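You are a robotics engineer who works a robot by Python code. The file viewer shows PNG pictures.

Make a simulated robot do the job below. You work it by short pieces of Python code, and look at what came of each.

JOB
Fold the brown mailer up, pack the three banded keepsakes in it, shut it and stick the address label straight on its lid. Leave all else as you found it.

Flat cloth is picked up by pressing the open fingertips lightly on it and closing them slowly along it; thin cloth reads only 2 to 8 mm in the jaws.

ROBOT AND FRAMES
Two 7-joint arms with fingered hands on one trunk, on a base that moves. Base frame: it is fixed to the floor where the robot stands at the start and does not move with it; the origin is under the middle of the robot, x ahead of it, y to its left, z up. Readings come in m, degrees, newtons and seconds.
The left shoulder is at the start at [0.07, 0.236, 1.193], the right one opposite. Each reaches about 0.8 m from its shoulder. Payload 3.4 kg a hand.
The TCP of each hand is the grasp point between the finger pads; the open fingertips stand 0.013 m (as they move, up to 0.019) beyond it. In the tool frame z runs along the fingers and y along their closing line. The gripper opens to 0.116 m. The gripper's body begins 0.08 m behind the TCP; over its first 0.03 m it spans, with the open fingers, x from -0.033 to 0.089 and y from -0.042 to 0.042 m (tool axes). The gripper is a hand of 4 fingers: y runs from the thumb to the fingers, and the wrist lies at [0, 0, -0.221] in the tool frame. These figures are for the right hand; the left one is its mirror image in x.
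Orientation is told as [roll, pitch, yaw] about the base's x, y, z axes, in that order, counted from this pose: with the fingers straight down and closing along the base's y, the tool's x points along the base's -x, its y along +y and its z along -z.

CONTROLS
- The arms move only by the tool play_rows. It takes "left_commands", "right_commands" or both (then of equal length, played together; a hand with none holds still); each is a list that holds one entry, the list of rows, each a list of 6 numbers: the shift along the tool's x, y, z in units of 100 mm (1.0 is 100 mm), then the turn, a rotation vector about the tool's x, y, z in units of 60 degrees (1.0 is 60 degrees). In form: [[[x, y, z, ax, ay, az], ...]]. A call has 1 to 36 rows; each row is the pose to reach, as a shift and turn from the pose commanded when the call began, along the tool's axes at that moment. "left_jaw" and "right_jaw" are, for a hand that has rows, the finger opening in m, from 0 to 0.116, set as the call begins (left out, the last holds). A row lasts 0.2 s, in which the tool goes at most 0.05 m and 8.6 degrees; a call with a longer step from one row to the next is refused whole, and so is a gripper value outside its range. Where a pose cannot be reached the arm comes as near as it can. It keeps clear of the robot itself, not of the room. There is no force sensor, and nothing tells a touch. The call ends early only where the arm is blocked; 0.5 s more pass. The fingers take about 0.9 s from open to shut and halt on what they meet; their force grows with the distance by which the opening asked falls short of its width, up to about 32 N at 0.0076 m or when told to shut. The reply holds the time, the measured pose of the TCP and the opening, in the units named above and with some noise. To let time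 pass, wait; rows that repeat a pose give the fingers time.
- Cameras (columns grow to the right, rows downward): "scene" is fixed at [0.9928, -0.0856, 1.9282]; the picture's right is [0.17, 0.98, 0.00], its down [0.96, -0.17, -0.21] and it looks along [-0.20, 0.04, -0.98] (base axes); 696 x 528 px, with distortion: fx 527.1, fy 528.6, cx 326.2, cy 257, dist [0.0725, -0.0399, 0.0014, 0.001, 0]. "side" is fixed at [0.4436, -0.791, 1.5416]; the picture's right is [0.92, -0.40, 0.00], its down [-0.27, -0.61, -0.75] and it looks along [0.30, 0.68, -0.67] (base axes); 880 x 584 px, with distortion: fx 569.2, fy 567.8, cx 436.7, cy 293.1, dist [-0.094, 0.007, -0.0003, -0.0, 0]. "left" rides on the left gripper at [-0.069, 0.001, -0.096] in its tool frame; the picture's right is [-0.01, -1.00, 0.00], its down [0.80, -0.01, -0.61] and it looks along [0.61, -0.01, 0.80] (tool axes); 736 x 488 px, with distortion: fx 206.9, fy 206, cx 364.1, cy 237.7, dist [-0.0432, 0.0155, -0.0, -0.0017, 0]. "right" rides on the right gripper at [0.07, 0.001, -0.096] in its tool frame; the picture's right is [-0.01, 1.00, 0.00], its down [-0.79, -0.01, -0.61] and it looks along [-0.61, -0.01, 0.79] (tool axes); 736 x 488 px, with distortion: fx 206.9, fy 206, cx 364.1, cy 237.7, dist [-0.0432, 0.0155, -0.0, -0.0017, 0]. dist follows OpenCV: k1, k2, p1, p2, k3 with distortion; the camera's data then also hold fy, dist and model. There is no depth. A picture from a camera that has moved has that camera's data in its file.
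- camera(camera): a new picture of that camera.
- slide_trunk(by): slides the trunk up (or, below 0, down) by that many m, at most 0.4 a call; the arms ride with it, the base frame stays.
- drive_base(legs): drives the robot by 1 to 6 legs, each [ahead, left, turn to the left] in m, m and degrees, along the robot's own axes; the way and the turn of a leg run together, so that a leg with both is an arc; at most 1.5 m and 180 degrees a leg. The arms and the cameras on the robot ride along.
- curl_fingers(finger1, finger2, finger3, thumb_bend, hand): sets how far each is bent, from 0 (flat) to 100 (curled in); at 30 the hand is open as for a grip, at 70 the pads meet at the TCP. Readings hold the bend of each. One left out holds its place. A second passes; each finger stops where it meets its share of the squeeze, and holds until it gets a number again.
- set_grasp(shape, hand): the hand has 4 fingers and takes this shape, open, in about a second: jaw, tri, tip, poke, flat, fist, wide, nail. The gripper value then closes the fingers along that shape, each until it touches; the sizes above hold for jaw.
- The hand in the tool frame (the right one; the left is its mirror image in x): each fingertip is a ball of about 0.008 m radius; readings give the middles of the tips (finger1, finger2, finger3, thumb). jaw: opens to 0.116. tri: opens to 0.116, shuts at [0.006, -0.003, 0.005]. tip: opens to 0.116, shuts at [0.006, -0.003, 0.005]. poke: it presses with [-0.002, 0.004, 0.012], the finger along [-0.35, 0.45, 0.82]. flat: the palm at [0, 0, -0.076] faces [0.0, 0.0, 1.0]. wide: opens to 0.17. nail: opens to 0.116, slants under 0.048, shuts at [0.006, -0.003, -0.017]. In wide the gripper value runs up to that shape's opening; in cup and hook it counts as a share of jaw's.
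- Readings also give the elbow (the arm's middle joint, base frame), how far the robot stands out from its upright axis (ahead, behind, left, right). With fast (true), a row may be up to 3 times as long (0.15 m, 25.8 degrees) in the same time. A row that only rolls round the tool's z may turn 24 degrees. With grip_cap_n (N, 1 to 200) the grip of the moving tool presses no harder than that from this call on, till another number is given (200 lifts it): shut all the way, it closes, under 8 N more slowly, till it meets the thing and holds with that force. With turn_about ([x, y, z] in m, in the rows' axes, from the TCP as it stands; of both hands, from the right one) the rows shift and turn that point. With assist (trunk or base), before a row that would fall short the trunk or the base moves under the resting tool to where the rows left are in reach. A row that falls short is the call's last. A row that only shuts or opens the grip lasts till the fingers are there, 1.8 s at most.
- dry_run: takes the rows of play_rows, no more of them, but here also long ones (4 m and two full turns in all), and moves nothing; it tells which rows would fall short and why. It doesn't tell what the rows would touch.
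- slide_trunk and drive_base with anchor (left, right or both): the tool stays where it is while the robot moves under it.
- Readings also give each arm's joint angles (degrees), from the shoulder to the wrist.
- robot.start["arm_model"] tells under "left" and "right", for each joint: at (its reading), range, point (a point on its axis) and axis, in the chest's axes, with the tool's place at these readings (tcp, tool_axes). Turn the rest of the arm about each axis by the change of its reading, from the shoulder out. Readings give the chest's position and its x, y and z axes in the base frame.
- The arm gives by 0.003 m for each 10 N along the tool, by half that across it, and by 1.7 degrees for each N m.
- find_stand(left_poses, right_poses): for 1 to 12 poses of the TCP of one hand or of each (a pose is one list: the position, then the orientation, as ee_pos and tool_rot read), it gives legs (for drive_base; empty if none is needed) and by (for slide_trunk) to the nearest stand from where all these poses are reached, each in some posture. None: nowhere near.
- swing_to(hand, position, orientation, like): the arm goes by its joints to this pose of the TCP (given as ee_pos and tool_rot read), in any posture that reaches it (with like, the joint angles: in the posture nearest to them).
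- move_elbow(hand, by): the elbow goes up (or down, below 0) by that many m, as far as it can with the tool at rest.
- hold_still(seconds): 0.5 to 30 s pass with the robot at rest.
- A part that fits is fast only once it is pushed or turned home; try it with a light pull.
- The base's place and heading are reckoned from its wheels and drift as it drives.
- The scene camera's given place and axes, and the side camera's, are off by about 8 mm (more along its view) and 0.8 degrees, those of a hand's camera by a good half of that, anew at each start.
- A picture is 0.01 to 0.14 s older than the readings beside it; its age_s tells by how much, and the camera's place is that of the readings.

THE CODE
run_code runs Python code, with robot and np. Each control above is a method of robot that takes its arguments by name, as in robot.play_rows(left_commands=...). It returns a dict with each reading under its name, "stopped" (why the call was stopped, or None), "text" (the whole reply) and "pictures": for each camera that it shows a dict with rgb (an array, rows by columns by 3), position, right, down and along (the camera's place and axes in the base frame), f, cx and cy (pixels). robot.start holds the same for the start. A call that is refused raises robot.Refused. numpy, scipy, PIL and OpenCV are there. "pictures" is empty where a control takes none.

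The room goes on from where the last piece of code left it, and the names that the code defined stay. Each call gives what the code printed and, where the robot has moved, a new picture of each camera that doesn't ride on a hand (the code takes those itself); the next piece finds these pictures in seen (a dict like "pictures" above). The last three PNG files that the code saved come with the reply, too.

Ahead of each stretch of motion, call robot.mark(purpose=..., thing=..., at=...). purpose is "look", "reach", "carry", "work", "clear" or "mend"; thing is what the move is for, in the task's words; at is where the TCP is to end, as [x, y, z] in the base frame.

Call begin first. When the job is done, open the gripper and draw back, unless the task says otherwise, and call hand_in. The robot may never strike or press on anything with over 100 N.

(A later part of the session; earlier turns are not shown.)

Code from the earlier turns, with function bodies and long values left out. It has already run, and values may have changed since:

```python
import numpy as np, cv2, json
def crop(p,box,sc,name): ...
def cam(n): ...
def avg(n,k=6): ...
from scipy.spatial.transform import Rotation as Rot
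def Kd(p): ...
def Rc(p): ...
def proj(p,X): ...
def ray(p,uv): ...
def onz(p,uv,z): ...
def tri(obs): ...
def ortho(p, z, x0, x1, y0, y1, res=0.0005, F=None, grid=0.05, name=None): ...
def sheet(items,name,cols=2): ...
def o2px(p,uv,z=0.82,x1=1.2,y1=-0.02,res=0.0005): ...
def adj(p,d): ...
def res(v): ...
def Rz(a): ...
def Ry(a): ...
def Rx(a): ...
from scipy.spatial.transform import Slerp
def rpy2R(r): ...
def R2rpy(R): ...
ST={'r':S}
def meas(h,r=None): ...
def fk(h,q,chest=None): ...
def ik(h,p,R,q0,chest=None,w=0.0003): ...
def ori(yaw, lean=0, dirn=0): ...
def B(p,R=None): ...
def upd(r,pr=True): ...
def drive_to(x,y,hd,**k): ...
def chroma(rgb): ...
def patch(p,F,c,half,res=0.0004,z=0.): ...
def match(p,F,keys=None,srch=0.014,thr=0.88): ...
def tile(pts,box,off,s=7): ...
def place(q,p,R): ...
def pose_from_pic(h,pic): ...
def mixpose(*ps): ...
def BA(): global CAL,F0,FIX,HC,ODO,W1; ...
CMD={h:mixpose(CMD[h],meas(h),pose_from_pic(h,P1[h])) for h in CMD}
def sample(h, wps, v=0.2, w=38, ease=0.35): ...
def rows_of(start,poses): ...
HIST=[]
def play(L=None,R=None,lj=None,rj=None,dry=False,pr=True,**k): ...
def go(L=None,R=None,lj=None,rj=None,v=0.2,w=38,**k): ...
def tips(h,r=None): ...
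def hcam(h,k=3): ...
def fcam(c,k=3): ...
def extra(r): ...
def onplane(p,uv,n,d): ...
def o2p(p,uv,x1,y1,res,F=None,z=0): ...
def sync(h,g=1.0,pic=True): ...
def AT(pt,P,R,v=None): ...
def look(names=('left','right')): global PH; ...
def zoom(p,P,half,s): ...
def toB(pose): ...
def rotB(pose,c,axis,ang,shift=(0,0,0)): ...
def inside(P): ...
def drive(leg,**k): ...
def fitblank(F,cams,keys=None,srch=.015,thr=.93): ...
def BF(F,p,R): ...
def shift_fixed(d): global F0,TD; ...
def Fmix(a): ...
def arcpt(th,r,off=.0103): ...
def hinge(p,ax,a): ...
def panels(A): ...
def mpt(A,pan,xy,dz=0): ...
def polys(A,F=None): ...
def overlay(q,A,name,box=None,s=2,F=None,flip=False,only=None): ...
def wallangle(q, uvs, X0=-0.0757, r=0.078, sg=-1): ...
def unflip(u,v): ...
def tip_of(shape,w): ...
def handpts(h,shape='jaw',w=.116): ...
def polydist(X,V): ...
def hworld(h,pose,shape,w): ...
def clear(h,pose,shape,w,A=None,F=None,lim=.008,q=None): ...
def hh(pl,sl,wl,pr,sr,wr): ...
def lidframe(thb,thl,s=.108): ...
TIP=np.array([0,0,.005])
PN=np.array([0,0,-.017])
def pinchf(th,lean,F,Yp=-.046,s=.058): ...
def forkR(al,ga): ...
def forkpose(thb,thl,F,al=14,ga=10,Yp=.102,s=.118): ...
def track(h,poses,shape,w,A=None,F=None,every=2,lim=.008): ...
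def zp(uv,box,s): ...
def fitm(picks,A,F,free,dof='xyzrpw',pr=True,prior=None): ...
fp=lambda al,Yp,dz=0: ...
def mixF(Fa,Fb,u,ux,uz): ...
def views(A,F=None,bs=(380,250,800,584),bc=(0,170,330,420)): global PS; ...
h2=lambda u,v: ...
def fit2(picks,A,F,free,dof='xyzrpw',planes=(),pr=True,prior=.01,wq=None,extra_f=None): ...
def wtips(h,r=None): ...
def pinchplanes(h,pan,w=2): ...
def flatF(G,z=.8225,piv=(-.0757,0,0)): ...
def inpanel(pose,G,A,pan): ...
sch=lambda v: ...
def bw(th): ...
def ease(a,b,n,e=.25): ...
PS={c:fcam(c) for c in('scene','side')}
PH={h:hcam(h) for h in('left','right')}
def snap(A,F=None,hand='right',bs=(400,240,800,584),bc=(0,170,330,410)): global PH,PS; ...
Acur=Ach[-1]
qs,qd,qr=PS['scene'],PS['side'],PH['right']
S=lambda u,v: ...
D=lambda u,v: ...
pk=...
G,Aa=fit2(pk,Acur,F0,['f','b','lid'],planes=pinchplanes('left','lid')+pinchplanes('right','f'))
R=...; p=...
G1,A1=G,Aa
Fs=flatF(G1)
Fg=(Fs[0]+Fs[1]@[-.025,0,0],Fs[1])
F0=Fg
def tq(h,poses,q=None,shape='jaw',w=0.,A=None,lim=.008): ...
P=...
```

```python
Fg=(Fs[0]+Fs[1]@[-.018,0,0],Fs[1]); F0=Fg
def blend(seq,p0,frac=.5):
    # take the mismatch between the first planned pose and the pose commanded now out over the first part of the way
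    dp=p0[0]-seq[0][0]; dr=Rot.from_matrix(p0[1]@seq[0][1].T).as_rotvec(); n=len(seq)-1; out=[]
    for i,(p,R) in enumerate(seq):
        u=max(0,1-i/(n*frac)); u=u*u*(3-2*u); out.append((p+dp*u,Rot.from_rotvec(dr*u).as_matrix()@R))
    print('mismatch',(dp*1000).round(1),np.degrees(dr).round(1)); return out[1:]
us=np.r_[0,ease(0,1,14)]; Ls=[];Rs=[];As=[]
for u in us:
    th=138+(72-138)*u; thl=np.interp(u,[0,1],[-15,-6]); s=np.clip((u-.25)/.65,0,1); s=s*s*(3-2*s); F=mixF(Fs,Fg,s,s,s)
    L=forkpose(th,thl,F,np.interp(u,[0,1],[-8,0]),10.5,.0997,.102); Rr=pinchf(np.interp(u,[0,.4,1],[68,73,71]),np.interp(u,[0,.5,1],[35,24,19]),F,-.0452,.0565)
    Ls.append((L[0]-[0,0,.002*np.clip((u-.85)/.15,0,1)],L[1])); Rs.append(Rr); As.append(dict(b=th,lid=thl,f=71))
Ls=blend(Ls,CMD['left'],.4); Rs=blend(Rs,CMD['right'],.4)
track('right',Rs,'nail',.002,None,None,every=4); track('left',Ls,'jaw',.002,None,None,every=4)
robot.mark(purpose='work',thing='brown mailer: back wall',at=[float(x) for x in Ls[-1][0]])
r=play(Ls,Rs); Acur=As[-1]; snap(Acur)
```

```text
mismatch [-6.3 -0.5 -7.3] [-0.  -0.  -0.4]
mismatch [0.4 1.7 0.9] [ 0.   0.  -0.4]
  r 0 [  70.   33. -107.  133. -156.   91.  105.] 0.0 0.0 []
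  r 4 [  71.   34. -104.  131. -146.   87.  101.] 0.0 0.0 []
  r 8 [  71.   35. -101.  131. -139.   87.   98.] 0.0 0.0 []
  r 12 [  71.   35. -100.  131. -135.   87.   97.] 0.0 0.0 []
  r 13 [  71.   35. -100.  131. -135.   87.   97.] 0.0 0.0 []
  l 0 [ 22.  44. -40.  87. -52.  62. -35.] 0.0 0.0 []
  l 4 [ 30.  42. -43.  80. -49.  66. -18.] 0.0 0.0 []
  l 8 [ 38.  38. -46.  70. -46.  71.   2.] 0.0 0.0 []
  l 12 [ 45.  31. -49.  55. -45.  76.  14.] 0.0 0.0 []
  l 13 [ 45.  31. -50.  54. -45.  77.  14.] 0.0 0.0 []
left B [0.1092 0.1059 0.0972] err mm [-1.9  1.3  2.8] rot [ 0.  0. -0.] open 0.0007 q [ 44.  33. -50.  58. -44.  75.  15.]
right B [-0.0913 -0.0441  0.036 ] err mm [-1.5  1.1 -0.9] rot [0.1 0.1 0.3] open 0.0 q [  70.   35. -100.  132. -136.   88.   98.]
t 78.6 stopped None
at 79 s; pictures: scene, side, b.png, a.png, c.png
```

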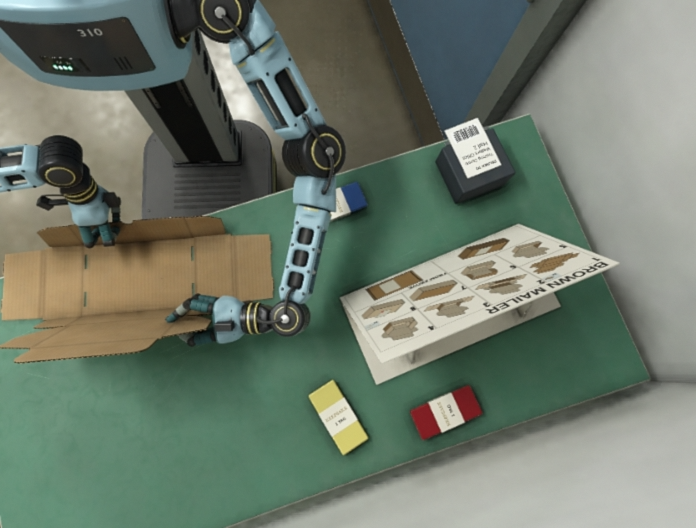

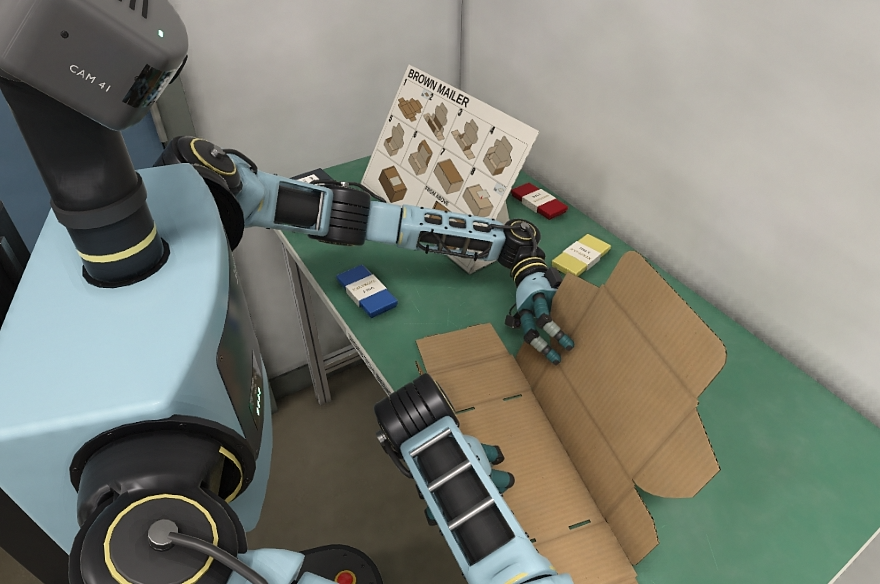

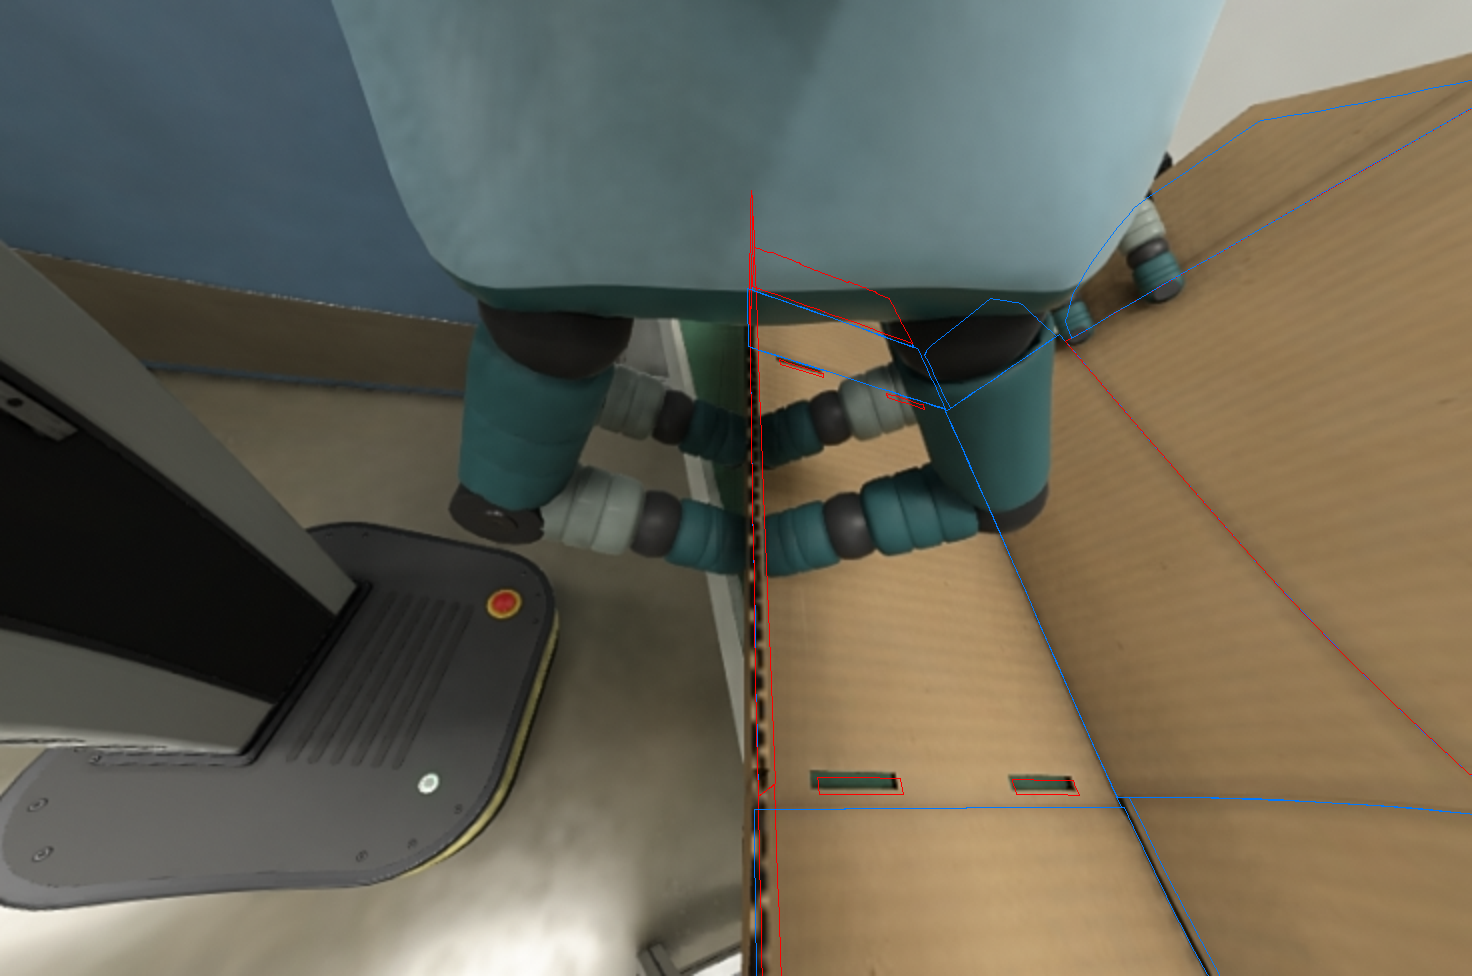

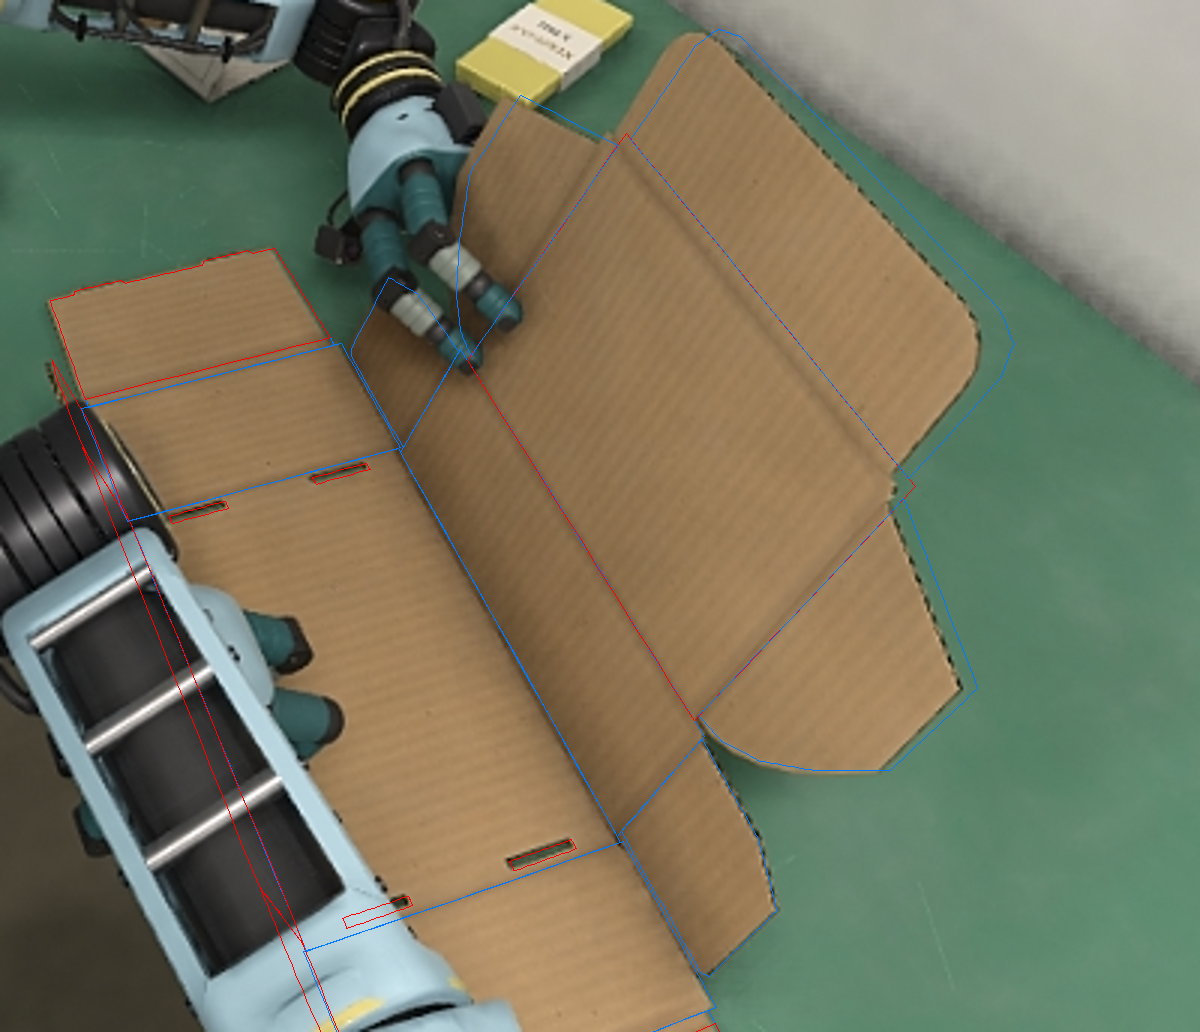

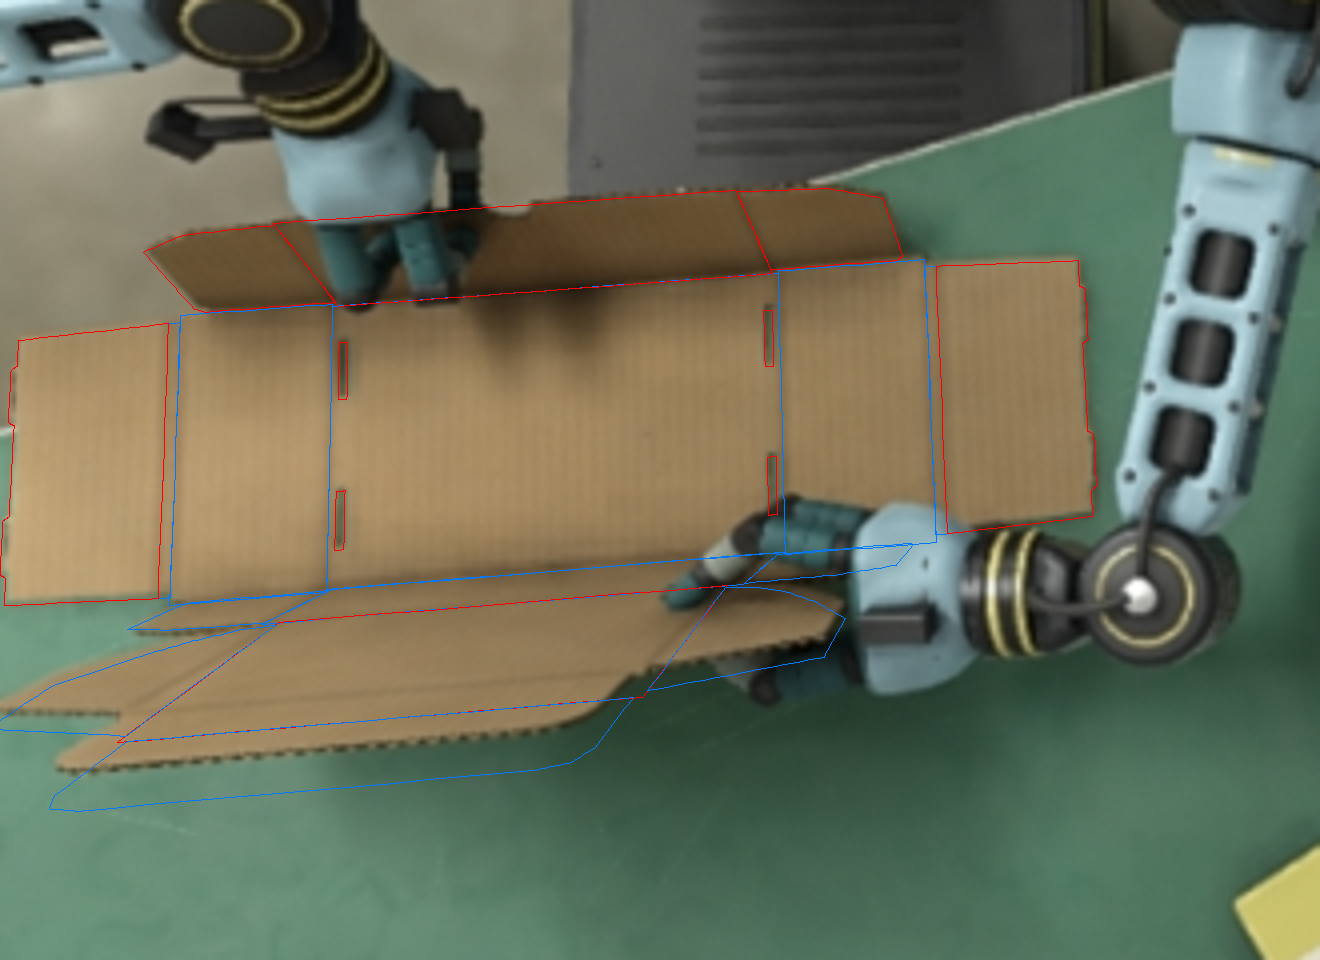

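```python
Acur=dict(f=71,b=72,lid=-1.5,tuck=2)
def contact(h,pose,shape,w,A,key,F=None):
    F=F or F0; X,r,N=hworld(h,pose,shape,w); V=polys(A,F)[key]; d=polydist(X,V)-r-.00125; i=d.argmin(); T=panels(A)[key][0]
    return d[i],N[i],((X[i]-F[0])@F[1]-T[:3,3])@T[:3,:3]
def simpush(h,poses,shape,w,A,key,rest=0,F=None,sub=4,pr=True,lim=.004):
    # quasi-static: the flap springs back toward half of its deepest fold and is pushed on by the hand
    A=dict(A); a=A.get(key,0); top=2*rest; out=[]; prev=poses[0]
    for n,p in enumerate(poses):
        sl=Slerp([0,1],Rot.from_matrix([prev[1],p[1]]))
        for u in np.linspace(0,1,sub+1)[1:]:
            pp=(prev[0]+(p[0]-prev[0])*u,sl(u).as_matrix())
            while a<175 and contact(h,pp,shape,w,{**A,key:a},key,F)[0]<0: a+=1
            top=max(top,a)
            while a-1>=top/2 and contact(h,pp,shape,w,{**A,key:a-1},key,F)[0]>=0: a-=1
        prev=p; A[key]=a; out.append(dict(A)); d,nm,c=contact(h,p,shape,w,A,key,F)
        if pr: print(n,toB(p)[0].round(3),key,a,'%s %.0f'%(nm,d*1000),c.round(3),[x for x in clear(h,p,shape,w,A,F,lim=lim) if not x.startswith(key+':')])
    return out
Rf=ori(22,48,268)
wf=[AT(TIP,[-.106,-.07,.088],ori(78,20,210)),AT(TIP,[-.135,-.135,.075],ori(40,38,250)),AT(TIP,[-.125,-.178,.042],ori(25,46,262)),AT(TIP,[-.075,-.172,.046],Rf,.1),AT(TIP,[-.048,-.135,.046],Rf,.1),AT(TIP,[-.046,-.098,.046],Rf,.07)]
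sq=sample('right',wf,.16,38)
o=simpush('right',sq[3:],'jaw',0,Acur,'fR')
track('right',sq,'jaw',0,None,None,every=3)
```

```text
0 [-0.112 -0.078  0.092] fR 0 tip-c 14 [-0.165 -0.097 -0.003] ['f:tip-c 3']
1 [-0.118 -0.088  0.092] fR 0 tip-c 11 [-0.166 -0.106 -0.011] []
2 [-0.124 -0.097  0.09 ] fR 0 mid-c 14 [-0.17  -0.119 -0.016] []
3 [-0.13  -0.107  0.088] fR 0 mid-c 19 [-0.173 -0.134 -0.02 ] []
4 [-0.134 -0.118  0.085] fR 0 tip-n 15 [-0.173 -0.108 -0.009] []
5 [-0.136 -0.129  0.082] fR 0 tip-n 12 [-0.17  -0.121 -0.011] []
6 [-0.136 -0.142  0.077] fR 0 tip-n 9 [-0.165 -0.136 -0.011] []
7 [-0.132 -0.162  0.063] fR 0 mid-n 0 [-0.152 -0.172 -0.008] []
8 [-0.128 -0.179  0.048] fR 1 mid-n 1 [-0.134 -0.19  -0.011] []
9 [-0.116 -0.181  0.046] fR 7 mid-n 0 [-0.125 -0.184 -0.01 ] []
10 [-0.096 -0.178  0.048] fR 25 mid+n 1 [-0.147 -0.169 -0.011] []
11 [-0.077 -0.176  0.049] fR 43 tip+n 0 [-0.125 -0.171 -0.009] []
12 [-0.06  -0.165  0.049] fR 61 tip+n 0 [-0.12  -0.174 -0.009] []
13 [-0.051 -0.148  0.049] fR 80 tip+n 0 [-0.117 -0.173 -0.009] []
14 [-0.047 -0.131  0.049] fR 96 tip+n 0 [-0.116 -0.174 -0.009] []
15 [-0.046 -0.117  0.049] fR 117 tip+c 0 [-0.116 -0.137 -0.009] []
16 [-0.046 -0.106  0.049] fR 140 tip+c 0 [-0.116 -0.141 -0.01 ] []
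17 [-0.046 -0.102  0.049] fR 146 tip+c 0 [-0.116 -0.143 -0.01 ] []
  r 0 [  70.   37.  -99.  133. -134.   87.   98.] 0.0 0.0 []
  r 3 [  72.   57.  -91.  144. -123.   75.  103.] 3.8 1.0 []
  r 6 [  72.   76.  -95.  144. -110.   53.  100.] 10.0 2.7 []
  r 9 [ 68.  93. -99. 143. -94.  36.  90.] 0.0 0.0 []
  r 12 [  65.   89. -100.  123.  -56.   40.   66.] 0.0 0.0 []
  r 15 [ 68.  76. -98. 111. -52.  46.  71.] 0.0 0.0 []
  r 18 [ 70.  69. -99. 111. -56.  41.  79.] 0.0 0.0 []
  r 20 [  70.   67. -100.  112.  -58.   39.   83.] 0.0 0.0 []
at 79 s; pictures: none, as the robot has not moved
```

```python
Rf=ori(36,46,272)
wf=[AT(TIP,[-.104,-.072,.086],ori(80,13,235)),AT(TIP,[-.128,-.135,.078],ori(55,33,278)),AT(TIP,[-.124,-.178,.046],ori(38,44,276)),AT(TIP,[-.074,-.171,.044],Rf,.11),AT(TIP,[-.049,-.135,.044],Rf,.1),AT(TIP,[-.049,-.097,.044],Rf,.07)]
sq=sample('right',wf,.17,38)
o=simpush('right',sq[3:],'jaw',0,Acur,'fR')
track('right',sq,'jaw',0,None,None,every=2)
sv=CMD['right']; CMD['right']=sq[-1]
Rb=ori(-8,56,262)
wb=[AT(TIP,[-.042,-.150,.046],ori(28,49,270)),AT(TIP,[.03,-.203,.048],ori(10,55,264)),AT(TIP,[.118,-.206,.044],Rb),AT(TIP,[.130,-.176,.042],Rb,.12),AT(TIP,[.080,-.168,.044],Rb,.11),AT(TIP,[.046,-.135,.046],Rb,.1),AT(TIP,[.034,-.097,.046],Rb,.07)]
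sb=sample('right',wb,.2,38)
A2={**Acur,'fR':67}
o=simpush('right',sb[3:],'jaw',0,A2,'bR',lim=.008)
q=ST['r']['right_joint angles']; q=ik('right',*sq[-1],[70,67,-100,112,-58,39,83])[0]; tq('right',sb[::2],q)
CMD['right']=sv
```

```text
0 [-0.107 -0.077  0.091] fR 0 tip-c 12 [-0.162 -0.096  0.002] ['f:tip-c -0']
1 [-0.113 -0.089  0.09 ] fR 0 tip-c 5 [-0.162 -0.107 -0.007] ['f:tip-c 2']
2 [-0.119 -0.101  0.089] fR 0 mid-c 8 [-0.166 -0.123 -0.009] []
3 [-0.124 -0.114  0.087] fR 0 mid-c 11 [-0.168 -0.141 -0.012] []
4 [-0.127 -0.128  0.084] fR 0 tip-n 7 [-0.167 -0.115 -0.006] []
5 [-0.127 -0.143  0.08 ] fR 0 tip-n 4 [-0.163 -0.131 -0.006] []
6 [-0.125 -0.163  0.066] fR 15 mid-n 1 [-0.153 -0.172 -0.009] []
7 [-0.124 -0.179  0.052] fR 9 mid-n 0 [-0.136 -0.191 -0.01 ] []
8 [-0.112 -0.18   0.048] fR 14 mid-n 0 [-0.127 -0.187 -0.011] []
9 [-0.091 -0.177  0.048] fR 29 mid-n 0 [-0.119 -0.181 -0.01 ] []
10 [-0.071 -0.174  0.047] fR 48 tip+n 0 [-0.124 -0.168 -0.01 ] []
11 [-0.058 -0.16   0.047] fR 67 tip+n 0 [-0.12  -0.169 -0.009] []
12 [-0.05  -0.143  0.047] fR 87 tip+n 0 [-0.117 -0.169 -0.009] []
13 [-0.048 -0.128  0.047] fR 103 tip+n 1 [-0.117 -0.169 -0.01 ] []
14 [-0.048 -0.115  0.047] fR 118 tip+c 0 [-0.112 -0.133 -0.01 ] []
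15 [-0.049 -0.104  0.047] fR 143 tip+c 0 [-0.112 -0.136 -0.009] []
16 [-0.049 -0.101  0.047] fR 149 tip+c 0 [-0.112 -0.138 -0.009] []
  r 0 [  70.   37.  -98.  132. -133.   87.   97.] 0.0 0.0 []
  r 2 [  72.   48.  -89.  137. -116.   81.   94.] 0.0 0.0 []
  r 4 [  70.   61.  -85.  138. -105.   72.   91.] 0.0 0.0 []
  r 6 [ 66.  72. -84. 136. -93.  63.  84.] 0.0 0.0 []
  r 8 [ 63.  81. -85. 131. -77.  56.  74.] 0.0 0.0 []
  r 10 [ 58.  85. -87. 121. -62.  52.  62.] 0.0 0.0 []
  r 12 [ 57.  80. -87. 115. -57.  51.  61.] 0.0 0.0 []
  r 14 [ 59.  73. -86. 109. -58.  51.  63.] 0.0 0.0 []
  r 16 [ 60.  68. -87. 109. -61.  49.  69.] 0.0 0.0 []
  r 18 [ 61.  66. -88. 110. -64.  47.  74.] 0.0 0.0 []
  r 19 [ 61.  65. -88. 111. -65.  47.  75.] 0.0 0.0 []
0 [ 0.005 -0.199  0.051] bR 0 tip-n 53 [ 0.105 -0.197  0.062] []
1 [ 0.042 -0.209  0.051] bR 0 tip-n 25 [ 0.115 -0.209  0.027] []
2 [ 0.082 -0.211  0.049] bR 0 tip+n 9 [ 0.136 -0.203 -0.007] []
3 [ 0.117 -0.21   0.047] bR 0 tip+c 5 [ 0.131 -0.199 -0.006] []
4 [ 0.128 -0.191  0.045] bR 0 mid+c 4 [ 0.148 -0.185 -0.012] []
5 [ 0.119 -0.176  0.045] bR 8 mid+c 0 [ 0.152 -0.172 -0.009] []
6 [ 0.097 -0.175  0.046] bR 31 mid+c 1 [ 0.146 -0.174 -0.012] []
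7 [ 0.076 -0.171  0.047] bR 48 mid+c 1 [ 0.14  -0.18  -0.012] []
8 [ 0.06  -0.159  0.048] bR 65 tip+c 0 [ 0.115 -0.172 -0.009] []
9 [ 0.048 -0.143  0.049] bR 83 tip+c 1 [ 0.112 -0.176 -0.01 ] []
10 [ 0.041 -0.129  0.049] bR 96 tip+c 1 [ 0.11 -0.18 -0.01] []
11 [ 0.036 -0.116  0.049] bR 113 tip+n 0 [ 0.12  -0.149 -0.009] []
12 [ 0.034 -0.105  0.049] bR 127 tip+n 0 [ 0.119 -0.154 -0.01 ] []
13 [ 0.033 -0.101  0.049] bR 131 tip+n 0 [ 0.119 -0.156 -0.01 ] []
   [ 70.  67. -98. 110. -58.  44.  71.] 0.0 0.0 []
   [ 67.  72. -95. 101. -44.  50.  63.] 0.0 0.0 []
   [ 66.  63. -93.  80. -34.  58.  66.] 0.0 0.0 []
   [ 68.  46. -92.  54. -30.  66.  76.] 0.0 0.0 []
   [ 68.  45. -93.  58. -31.  61.  80.] 0.0 0.0 []
   [ 68.  55. -94.  75. -32.  54.  82.] 0.0 0.0 []
   [ 68.  59. -96.  87. -35.  47.  86.] 0.0 0.0 []
   [ 69.  58. -98.  92. -37.  42.  89.] 0.0 0.0 []
   [ 69.  57. -98.  93. -38.  40.  91.] 0.0 0.0 []
at 79 s; pictures: none, as the robot has not moved
```

```python
WP=.012
wf=[AT(TIP,[-.103,-.062,.092],ori(84,14,225)),AT(TIP,[-.136,-.135,.082],ori(55,33,278)),AT(TIP,[-.133,-.182,.046],ori(38,44,276)),AT(TIP,[-.074,-.174,.042],Rf,.11),AT(TIP,[-.047,-.138,.041],Rf,.1),AT(TIP,[-.046,-.104,.041],Rf,.07)]
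sq=sample('right',wf,.18,38)
o=simpush('right',sq[2:],'jaw',WP,Acur,'fR')
```

```text
0 [-0.103 -0.062  0.097] fR 0 tip-c 31 [-0.166 -0.081  0.016] []
1 [-0.109 -0.071  0.097] fR 0 tip-c 20 [-0.166 -0.091  0.007] []
2 [-0.117 -0.083  0.096] fR 0 tip-c 10 [-0.167 -0.103 -0.003] []
3 [-0.124 -0.096  0.094] fR 0 mid-c 10 [-0.17  -0.12  -0.007] []
4 [-0.131 -0.111  0.092] fR 0 mid-c 14 [-0.172 -0.14  -0.011] []
5 [-0.135 -0.127  0.089] fR 0 tip-n 11 [-0.171 -0.116 -0.007] []
6 [-0.135 -0.142  0.084] fR 0 mid-n 8 [-0.168 -0.139 -0.003] []
7 [-0.134 -0.165  0.069] fR 5 mid-n 0 [-0.153 -0.171 -0.008] []
8 [-0.133 -0.183  0.053] fR 3 mid-n 3 [-0.135 -0.191 -0.012] []
9 [-0.121 -0.184  0.048] fR 6 mid-n 0 [-0.125 -0.194 -0.007] []
10 [-0.099 -0.181  0.046] fR 22 mid-n 0 [-0.116 -0.186 -0.01 ] []
11 [-0.078 -0.178  0.046] fR 39 tip+n 0 [-0.129 -0.164 -0.009] []
12 [-0.061 -0.169  0.045] fR 59 tip+n 0 [-0.123 -0.167 -0.01 ] []
13 [-0.05  -0.153  0.045] fR 80 tip+n 0 [-0.119 -0.167 -0.01 ] []
14 [-0.046 -0.136  0.044] fR 98 tip+n 0 [-0.118 -0.168 -0.009] []
15 [-0.045 -0.123  0.044] fR 112 tip+n 0 [-0.117 -0.17  -0.009] []
16 [-0.046 -0.111  0.044] fR 137 tip+c 0 [-0.113 -0.134 -0.01 ] []
17 [-0.046 -0.108  0.044] fR 144 tip+c 0 [-0.113 -0.135 -0.009] []
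at 79 s; pictures: none, as the robot has not moved
```

```python
robot.mark(purpose='clear',thing='brown mailer: front wall',at=[float(x) for x in CMD['right'][0]])
r=robot.set_grasp(shape='jaw',hand='right'); ST['r']=r
pl,Rl=CMD['left']; Lend=(pl+F0[1]@np.array([-.0012,0,-.004]),F0[1]@Rx(1.0)@F0[1].T@Rl)
Ls=sample('left',[Lend],.01,5)
robot.mark(purpose='work',thing='brown mailer: front right ear',at=[float(x) for x in sq[-1][0]])
r=play(Ls,sq,rj=WP); Acur={**Acur,'fR':135}; snap(Acur)
```

```text
left B [0.1086 0.1038 0.0948] err mm [-1.3 -0.8  4.4] rot [-0.2 -0.2  0. ] open 0.0005 q [ 44.  33. -50.  58. -45.  75.  15.]
right B [-0.0474 -0.1094  0.0431] err mm [-1.5 -1.8 -1.4] rot [-0.2  0.3  0.1] open 0.0113 q [ 60.  66. -88. 110. -64.  47.  73.]
t 84.8 stopped None
at 85 s; pictures: scene, side, b.png, a.png, c.png
```

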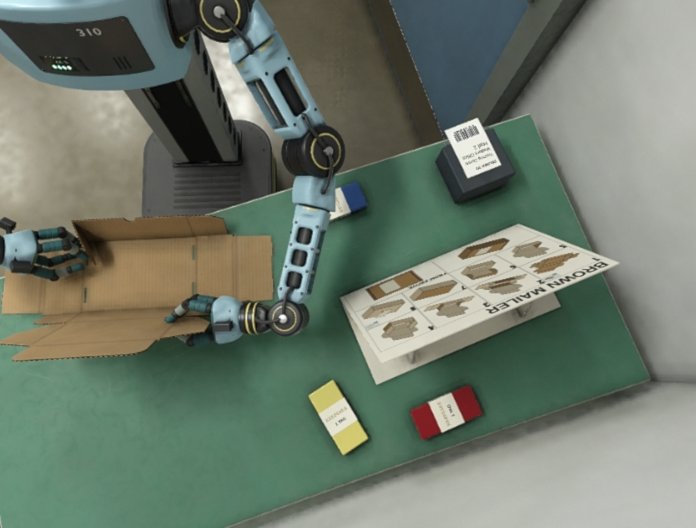

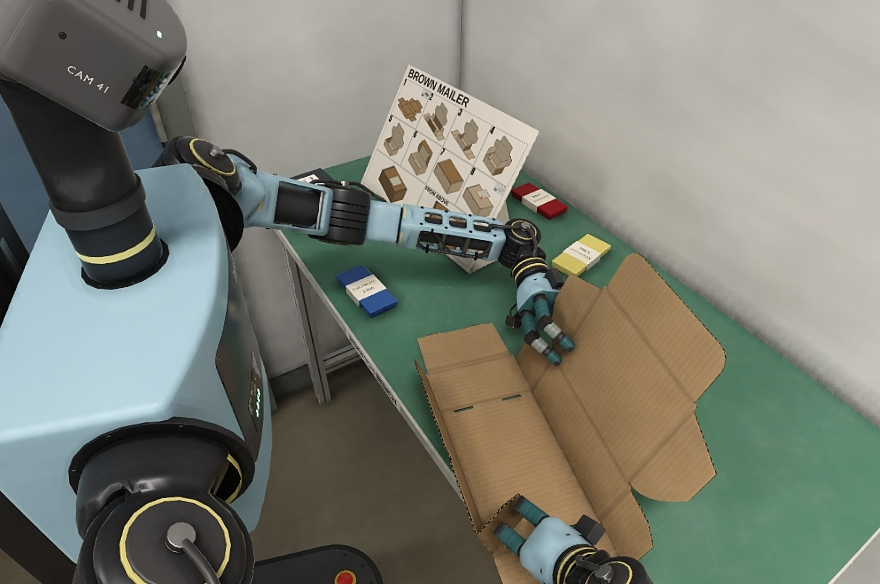

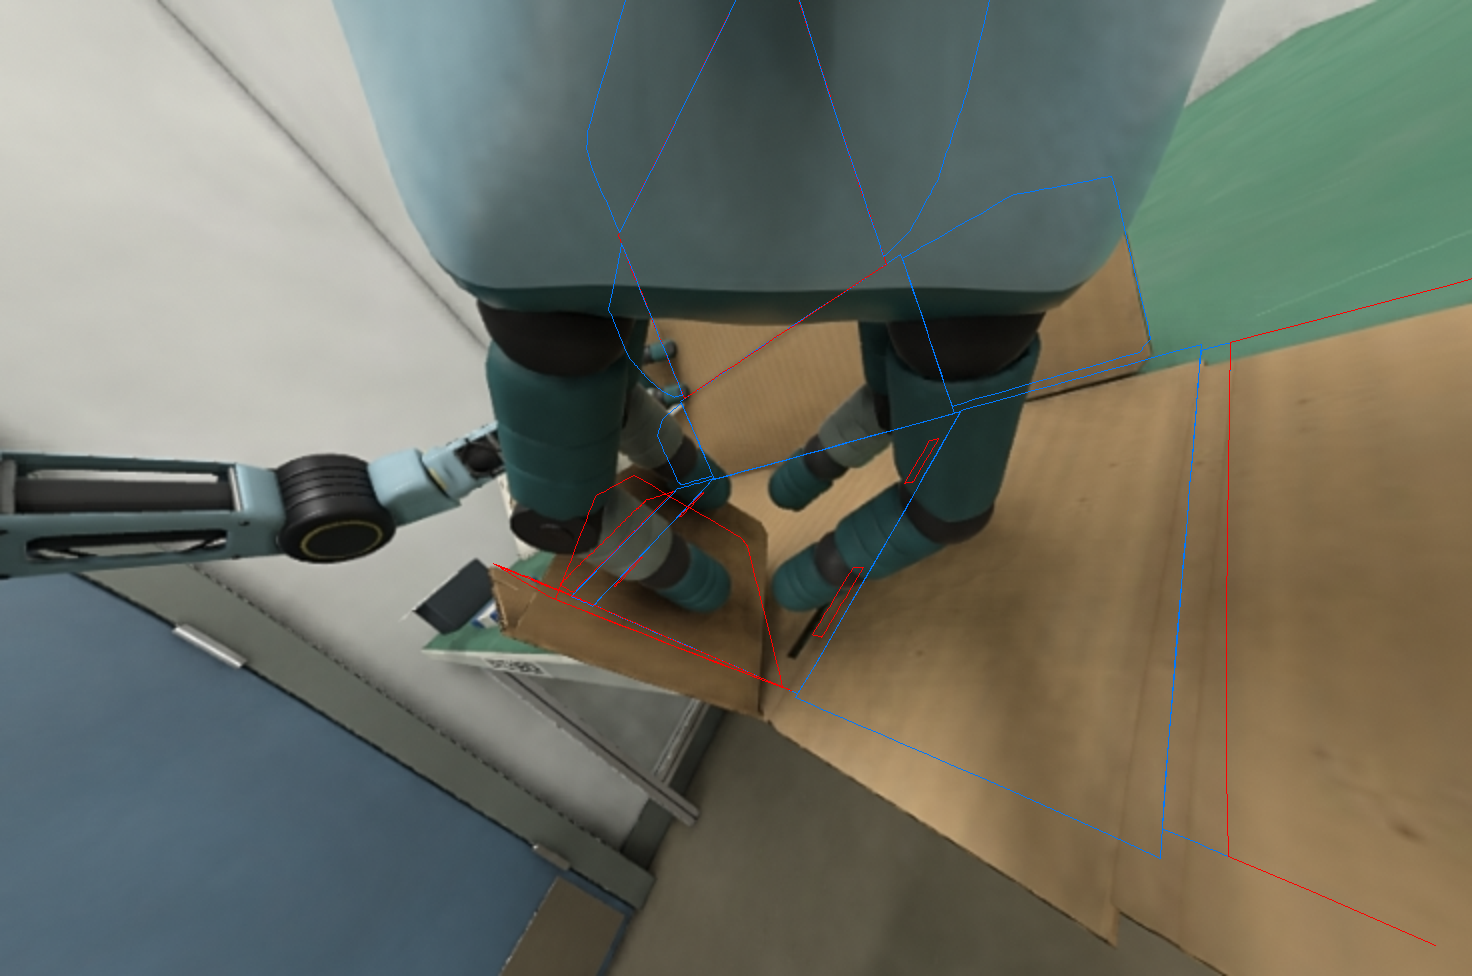

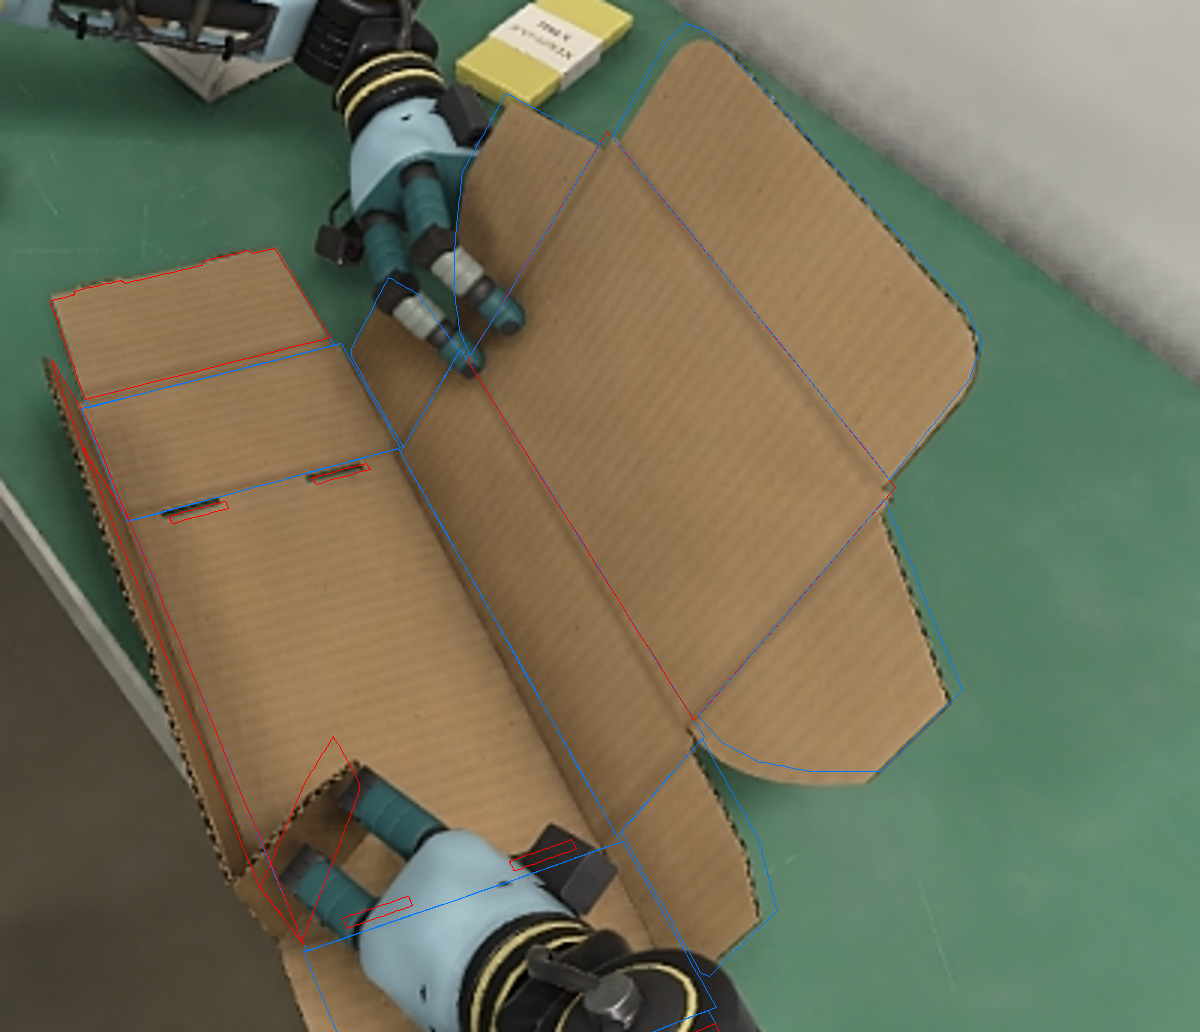

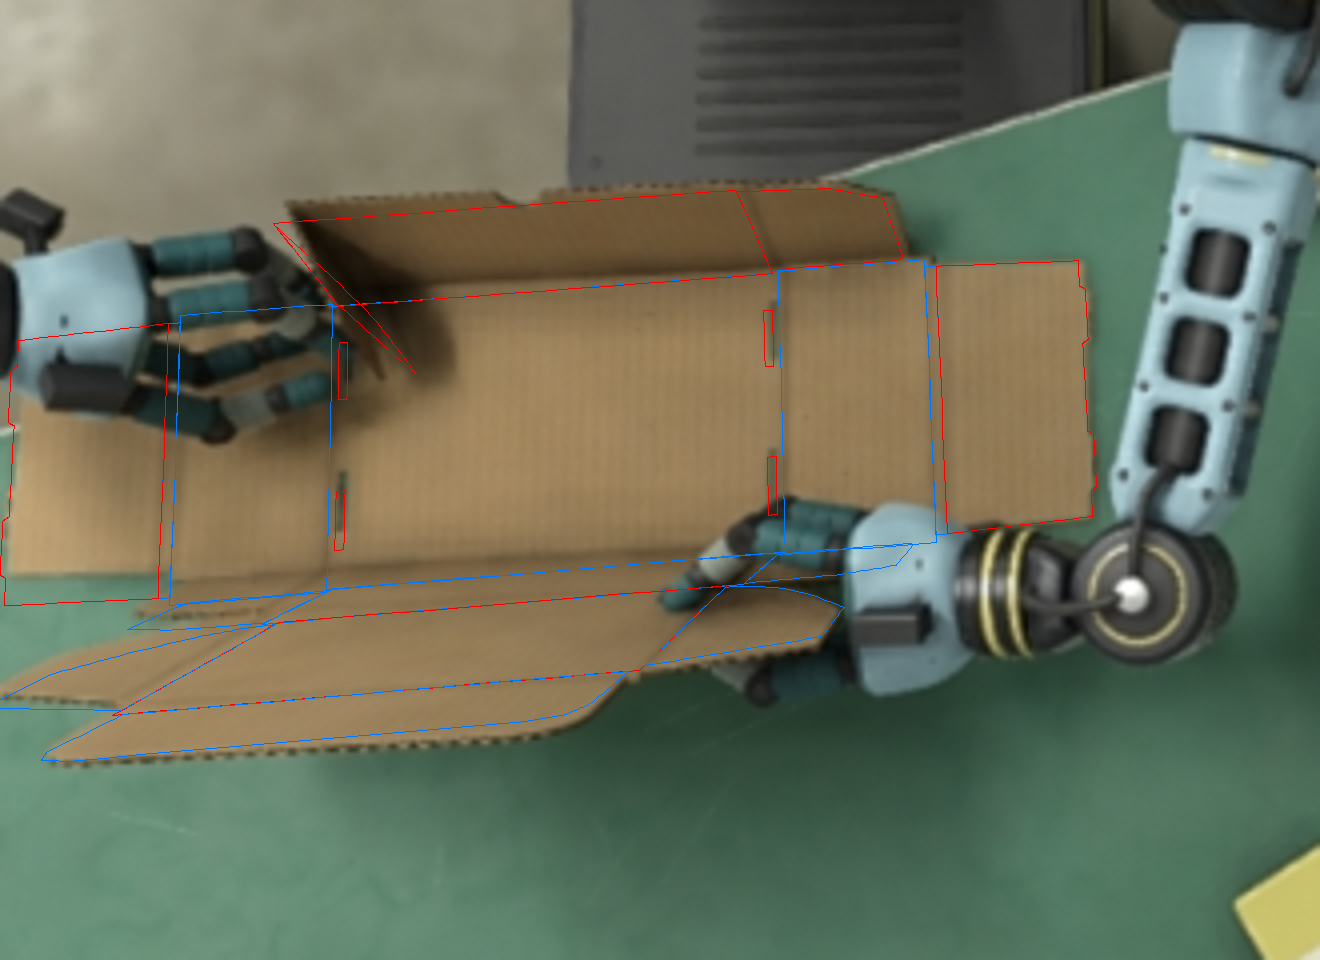

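```python
qs,qd,qr=PS['scene'],PS['side'],PH['right']
pk=[(qs,S(1082,260),'iL',(-.070,.280)),(qs,S(1092,516),'iL',(.070,.280)),(qs,S(8,576),'iR',(.070,-.280)),(qs,S(341,503),'base',(.04,-.112)),(qs,S(773,331),'base',(-.04,.112)),
(qd,D(192,507),'base',(-.04,.112)),(qd,D(335,471),'base',(.04,.112)),(qr,unflip(792,656),'base',(-.0555,-.112)),(qr,unflip(768,720),'base',(-.077,-.117)),(qr,unflip(1116,944),'oR',(-.077,-.197)),(qr,unflip(1204,360),'oR',(.077,-.197)),
(qr,unflip(1143,368),'bR',(.0815,-.185)),(qd,D(759,918),'bR',(.137,-.1865)),(qd,D(692,732),'lid',(.1535,-.107)),(qd,D(948,704),'dR',(.271,-.1765)),(qd,D(866,783),'dR',(.22,-.1765)),(qd,D(508,100),'dL',(.271,.1765)),
(qs,S(288,203),'f',(-.1535,-.115)),(qd,D(232,880),'f',(-.1535,-.115)),(qs,S(650,184),'f',((-.1535,0),(-.1535,.1))),(qs,S(381,379),'fR',(-.0815,-.185)),(qr,unflip(765,528),'fR',(-.0815,-.185),-.001)]
G,Aa=fit2(pk,Acur,F0,['f','b','lid','fR'],planes=pinchplanes('left','lid',1))
overlay(qr,Aa,'b.png',F=G,flip=True); overlay(qd,Aa,'a.png',(400,240,800,584),3,F=G)
p,R=inpanel(meas('left'),G,Aa,'lid'); print('left tip in lid',(p+R@TIP).round(4),R.round(3).T)
print(contact('right',meas('right'),'jaw',WP,Aa,'fR',G))
```

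```text
pose [ 0.7244 -0.4481  0.8231] [ 0.06 -0.01 -7.45] {'f': 71.8, 'b': 68.0, 'lid': 3.0, 'fR': 117.2} res [0.3 0.4 1.  0.8 0.4 1.2 1.1 1.7 1.6 0.8 1.2 4.1 1.2 2.9 0.4 0.5 1.5 1.9 1.  0.7 0.1 0.4] [ 1.1 -0.6]
left tip in lid [ 0.176   0.1008 -0.0006] [[ 0.979 -0.183 -0.088]
 [ 0.084 -0.031  0.996]
 [-0.185 -0.983 -0.015]]
(np.float64(-0.0024033459822869474), np.str_('tip+c'), array([-0.1091, -0.1414, -0.0068]))
at 85 s; pictures: b.png, a.png
```

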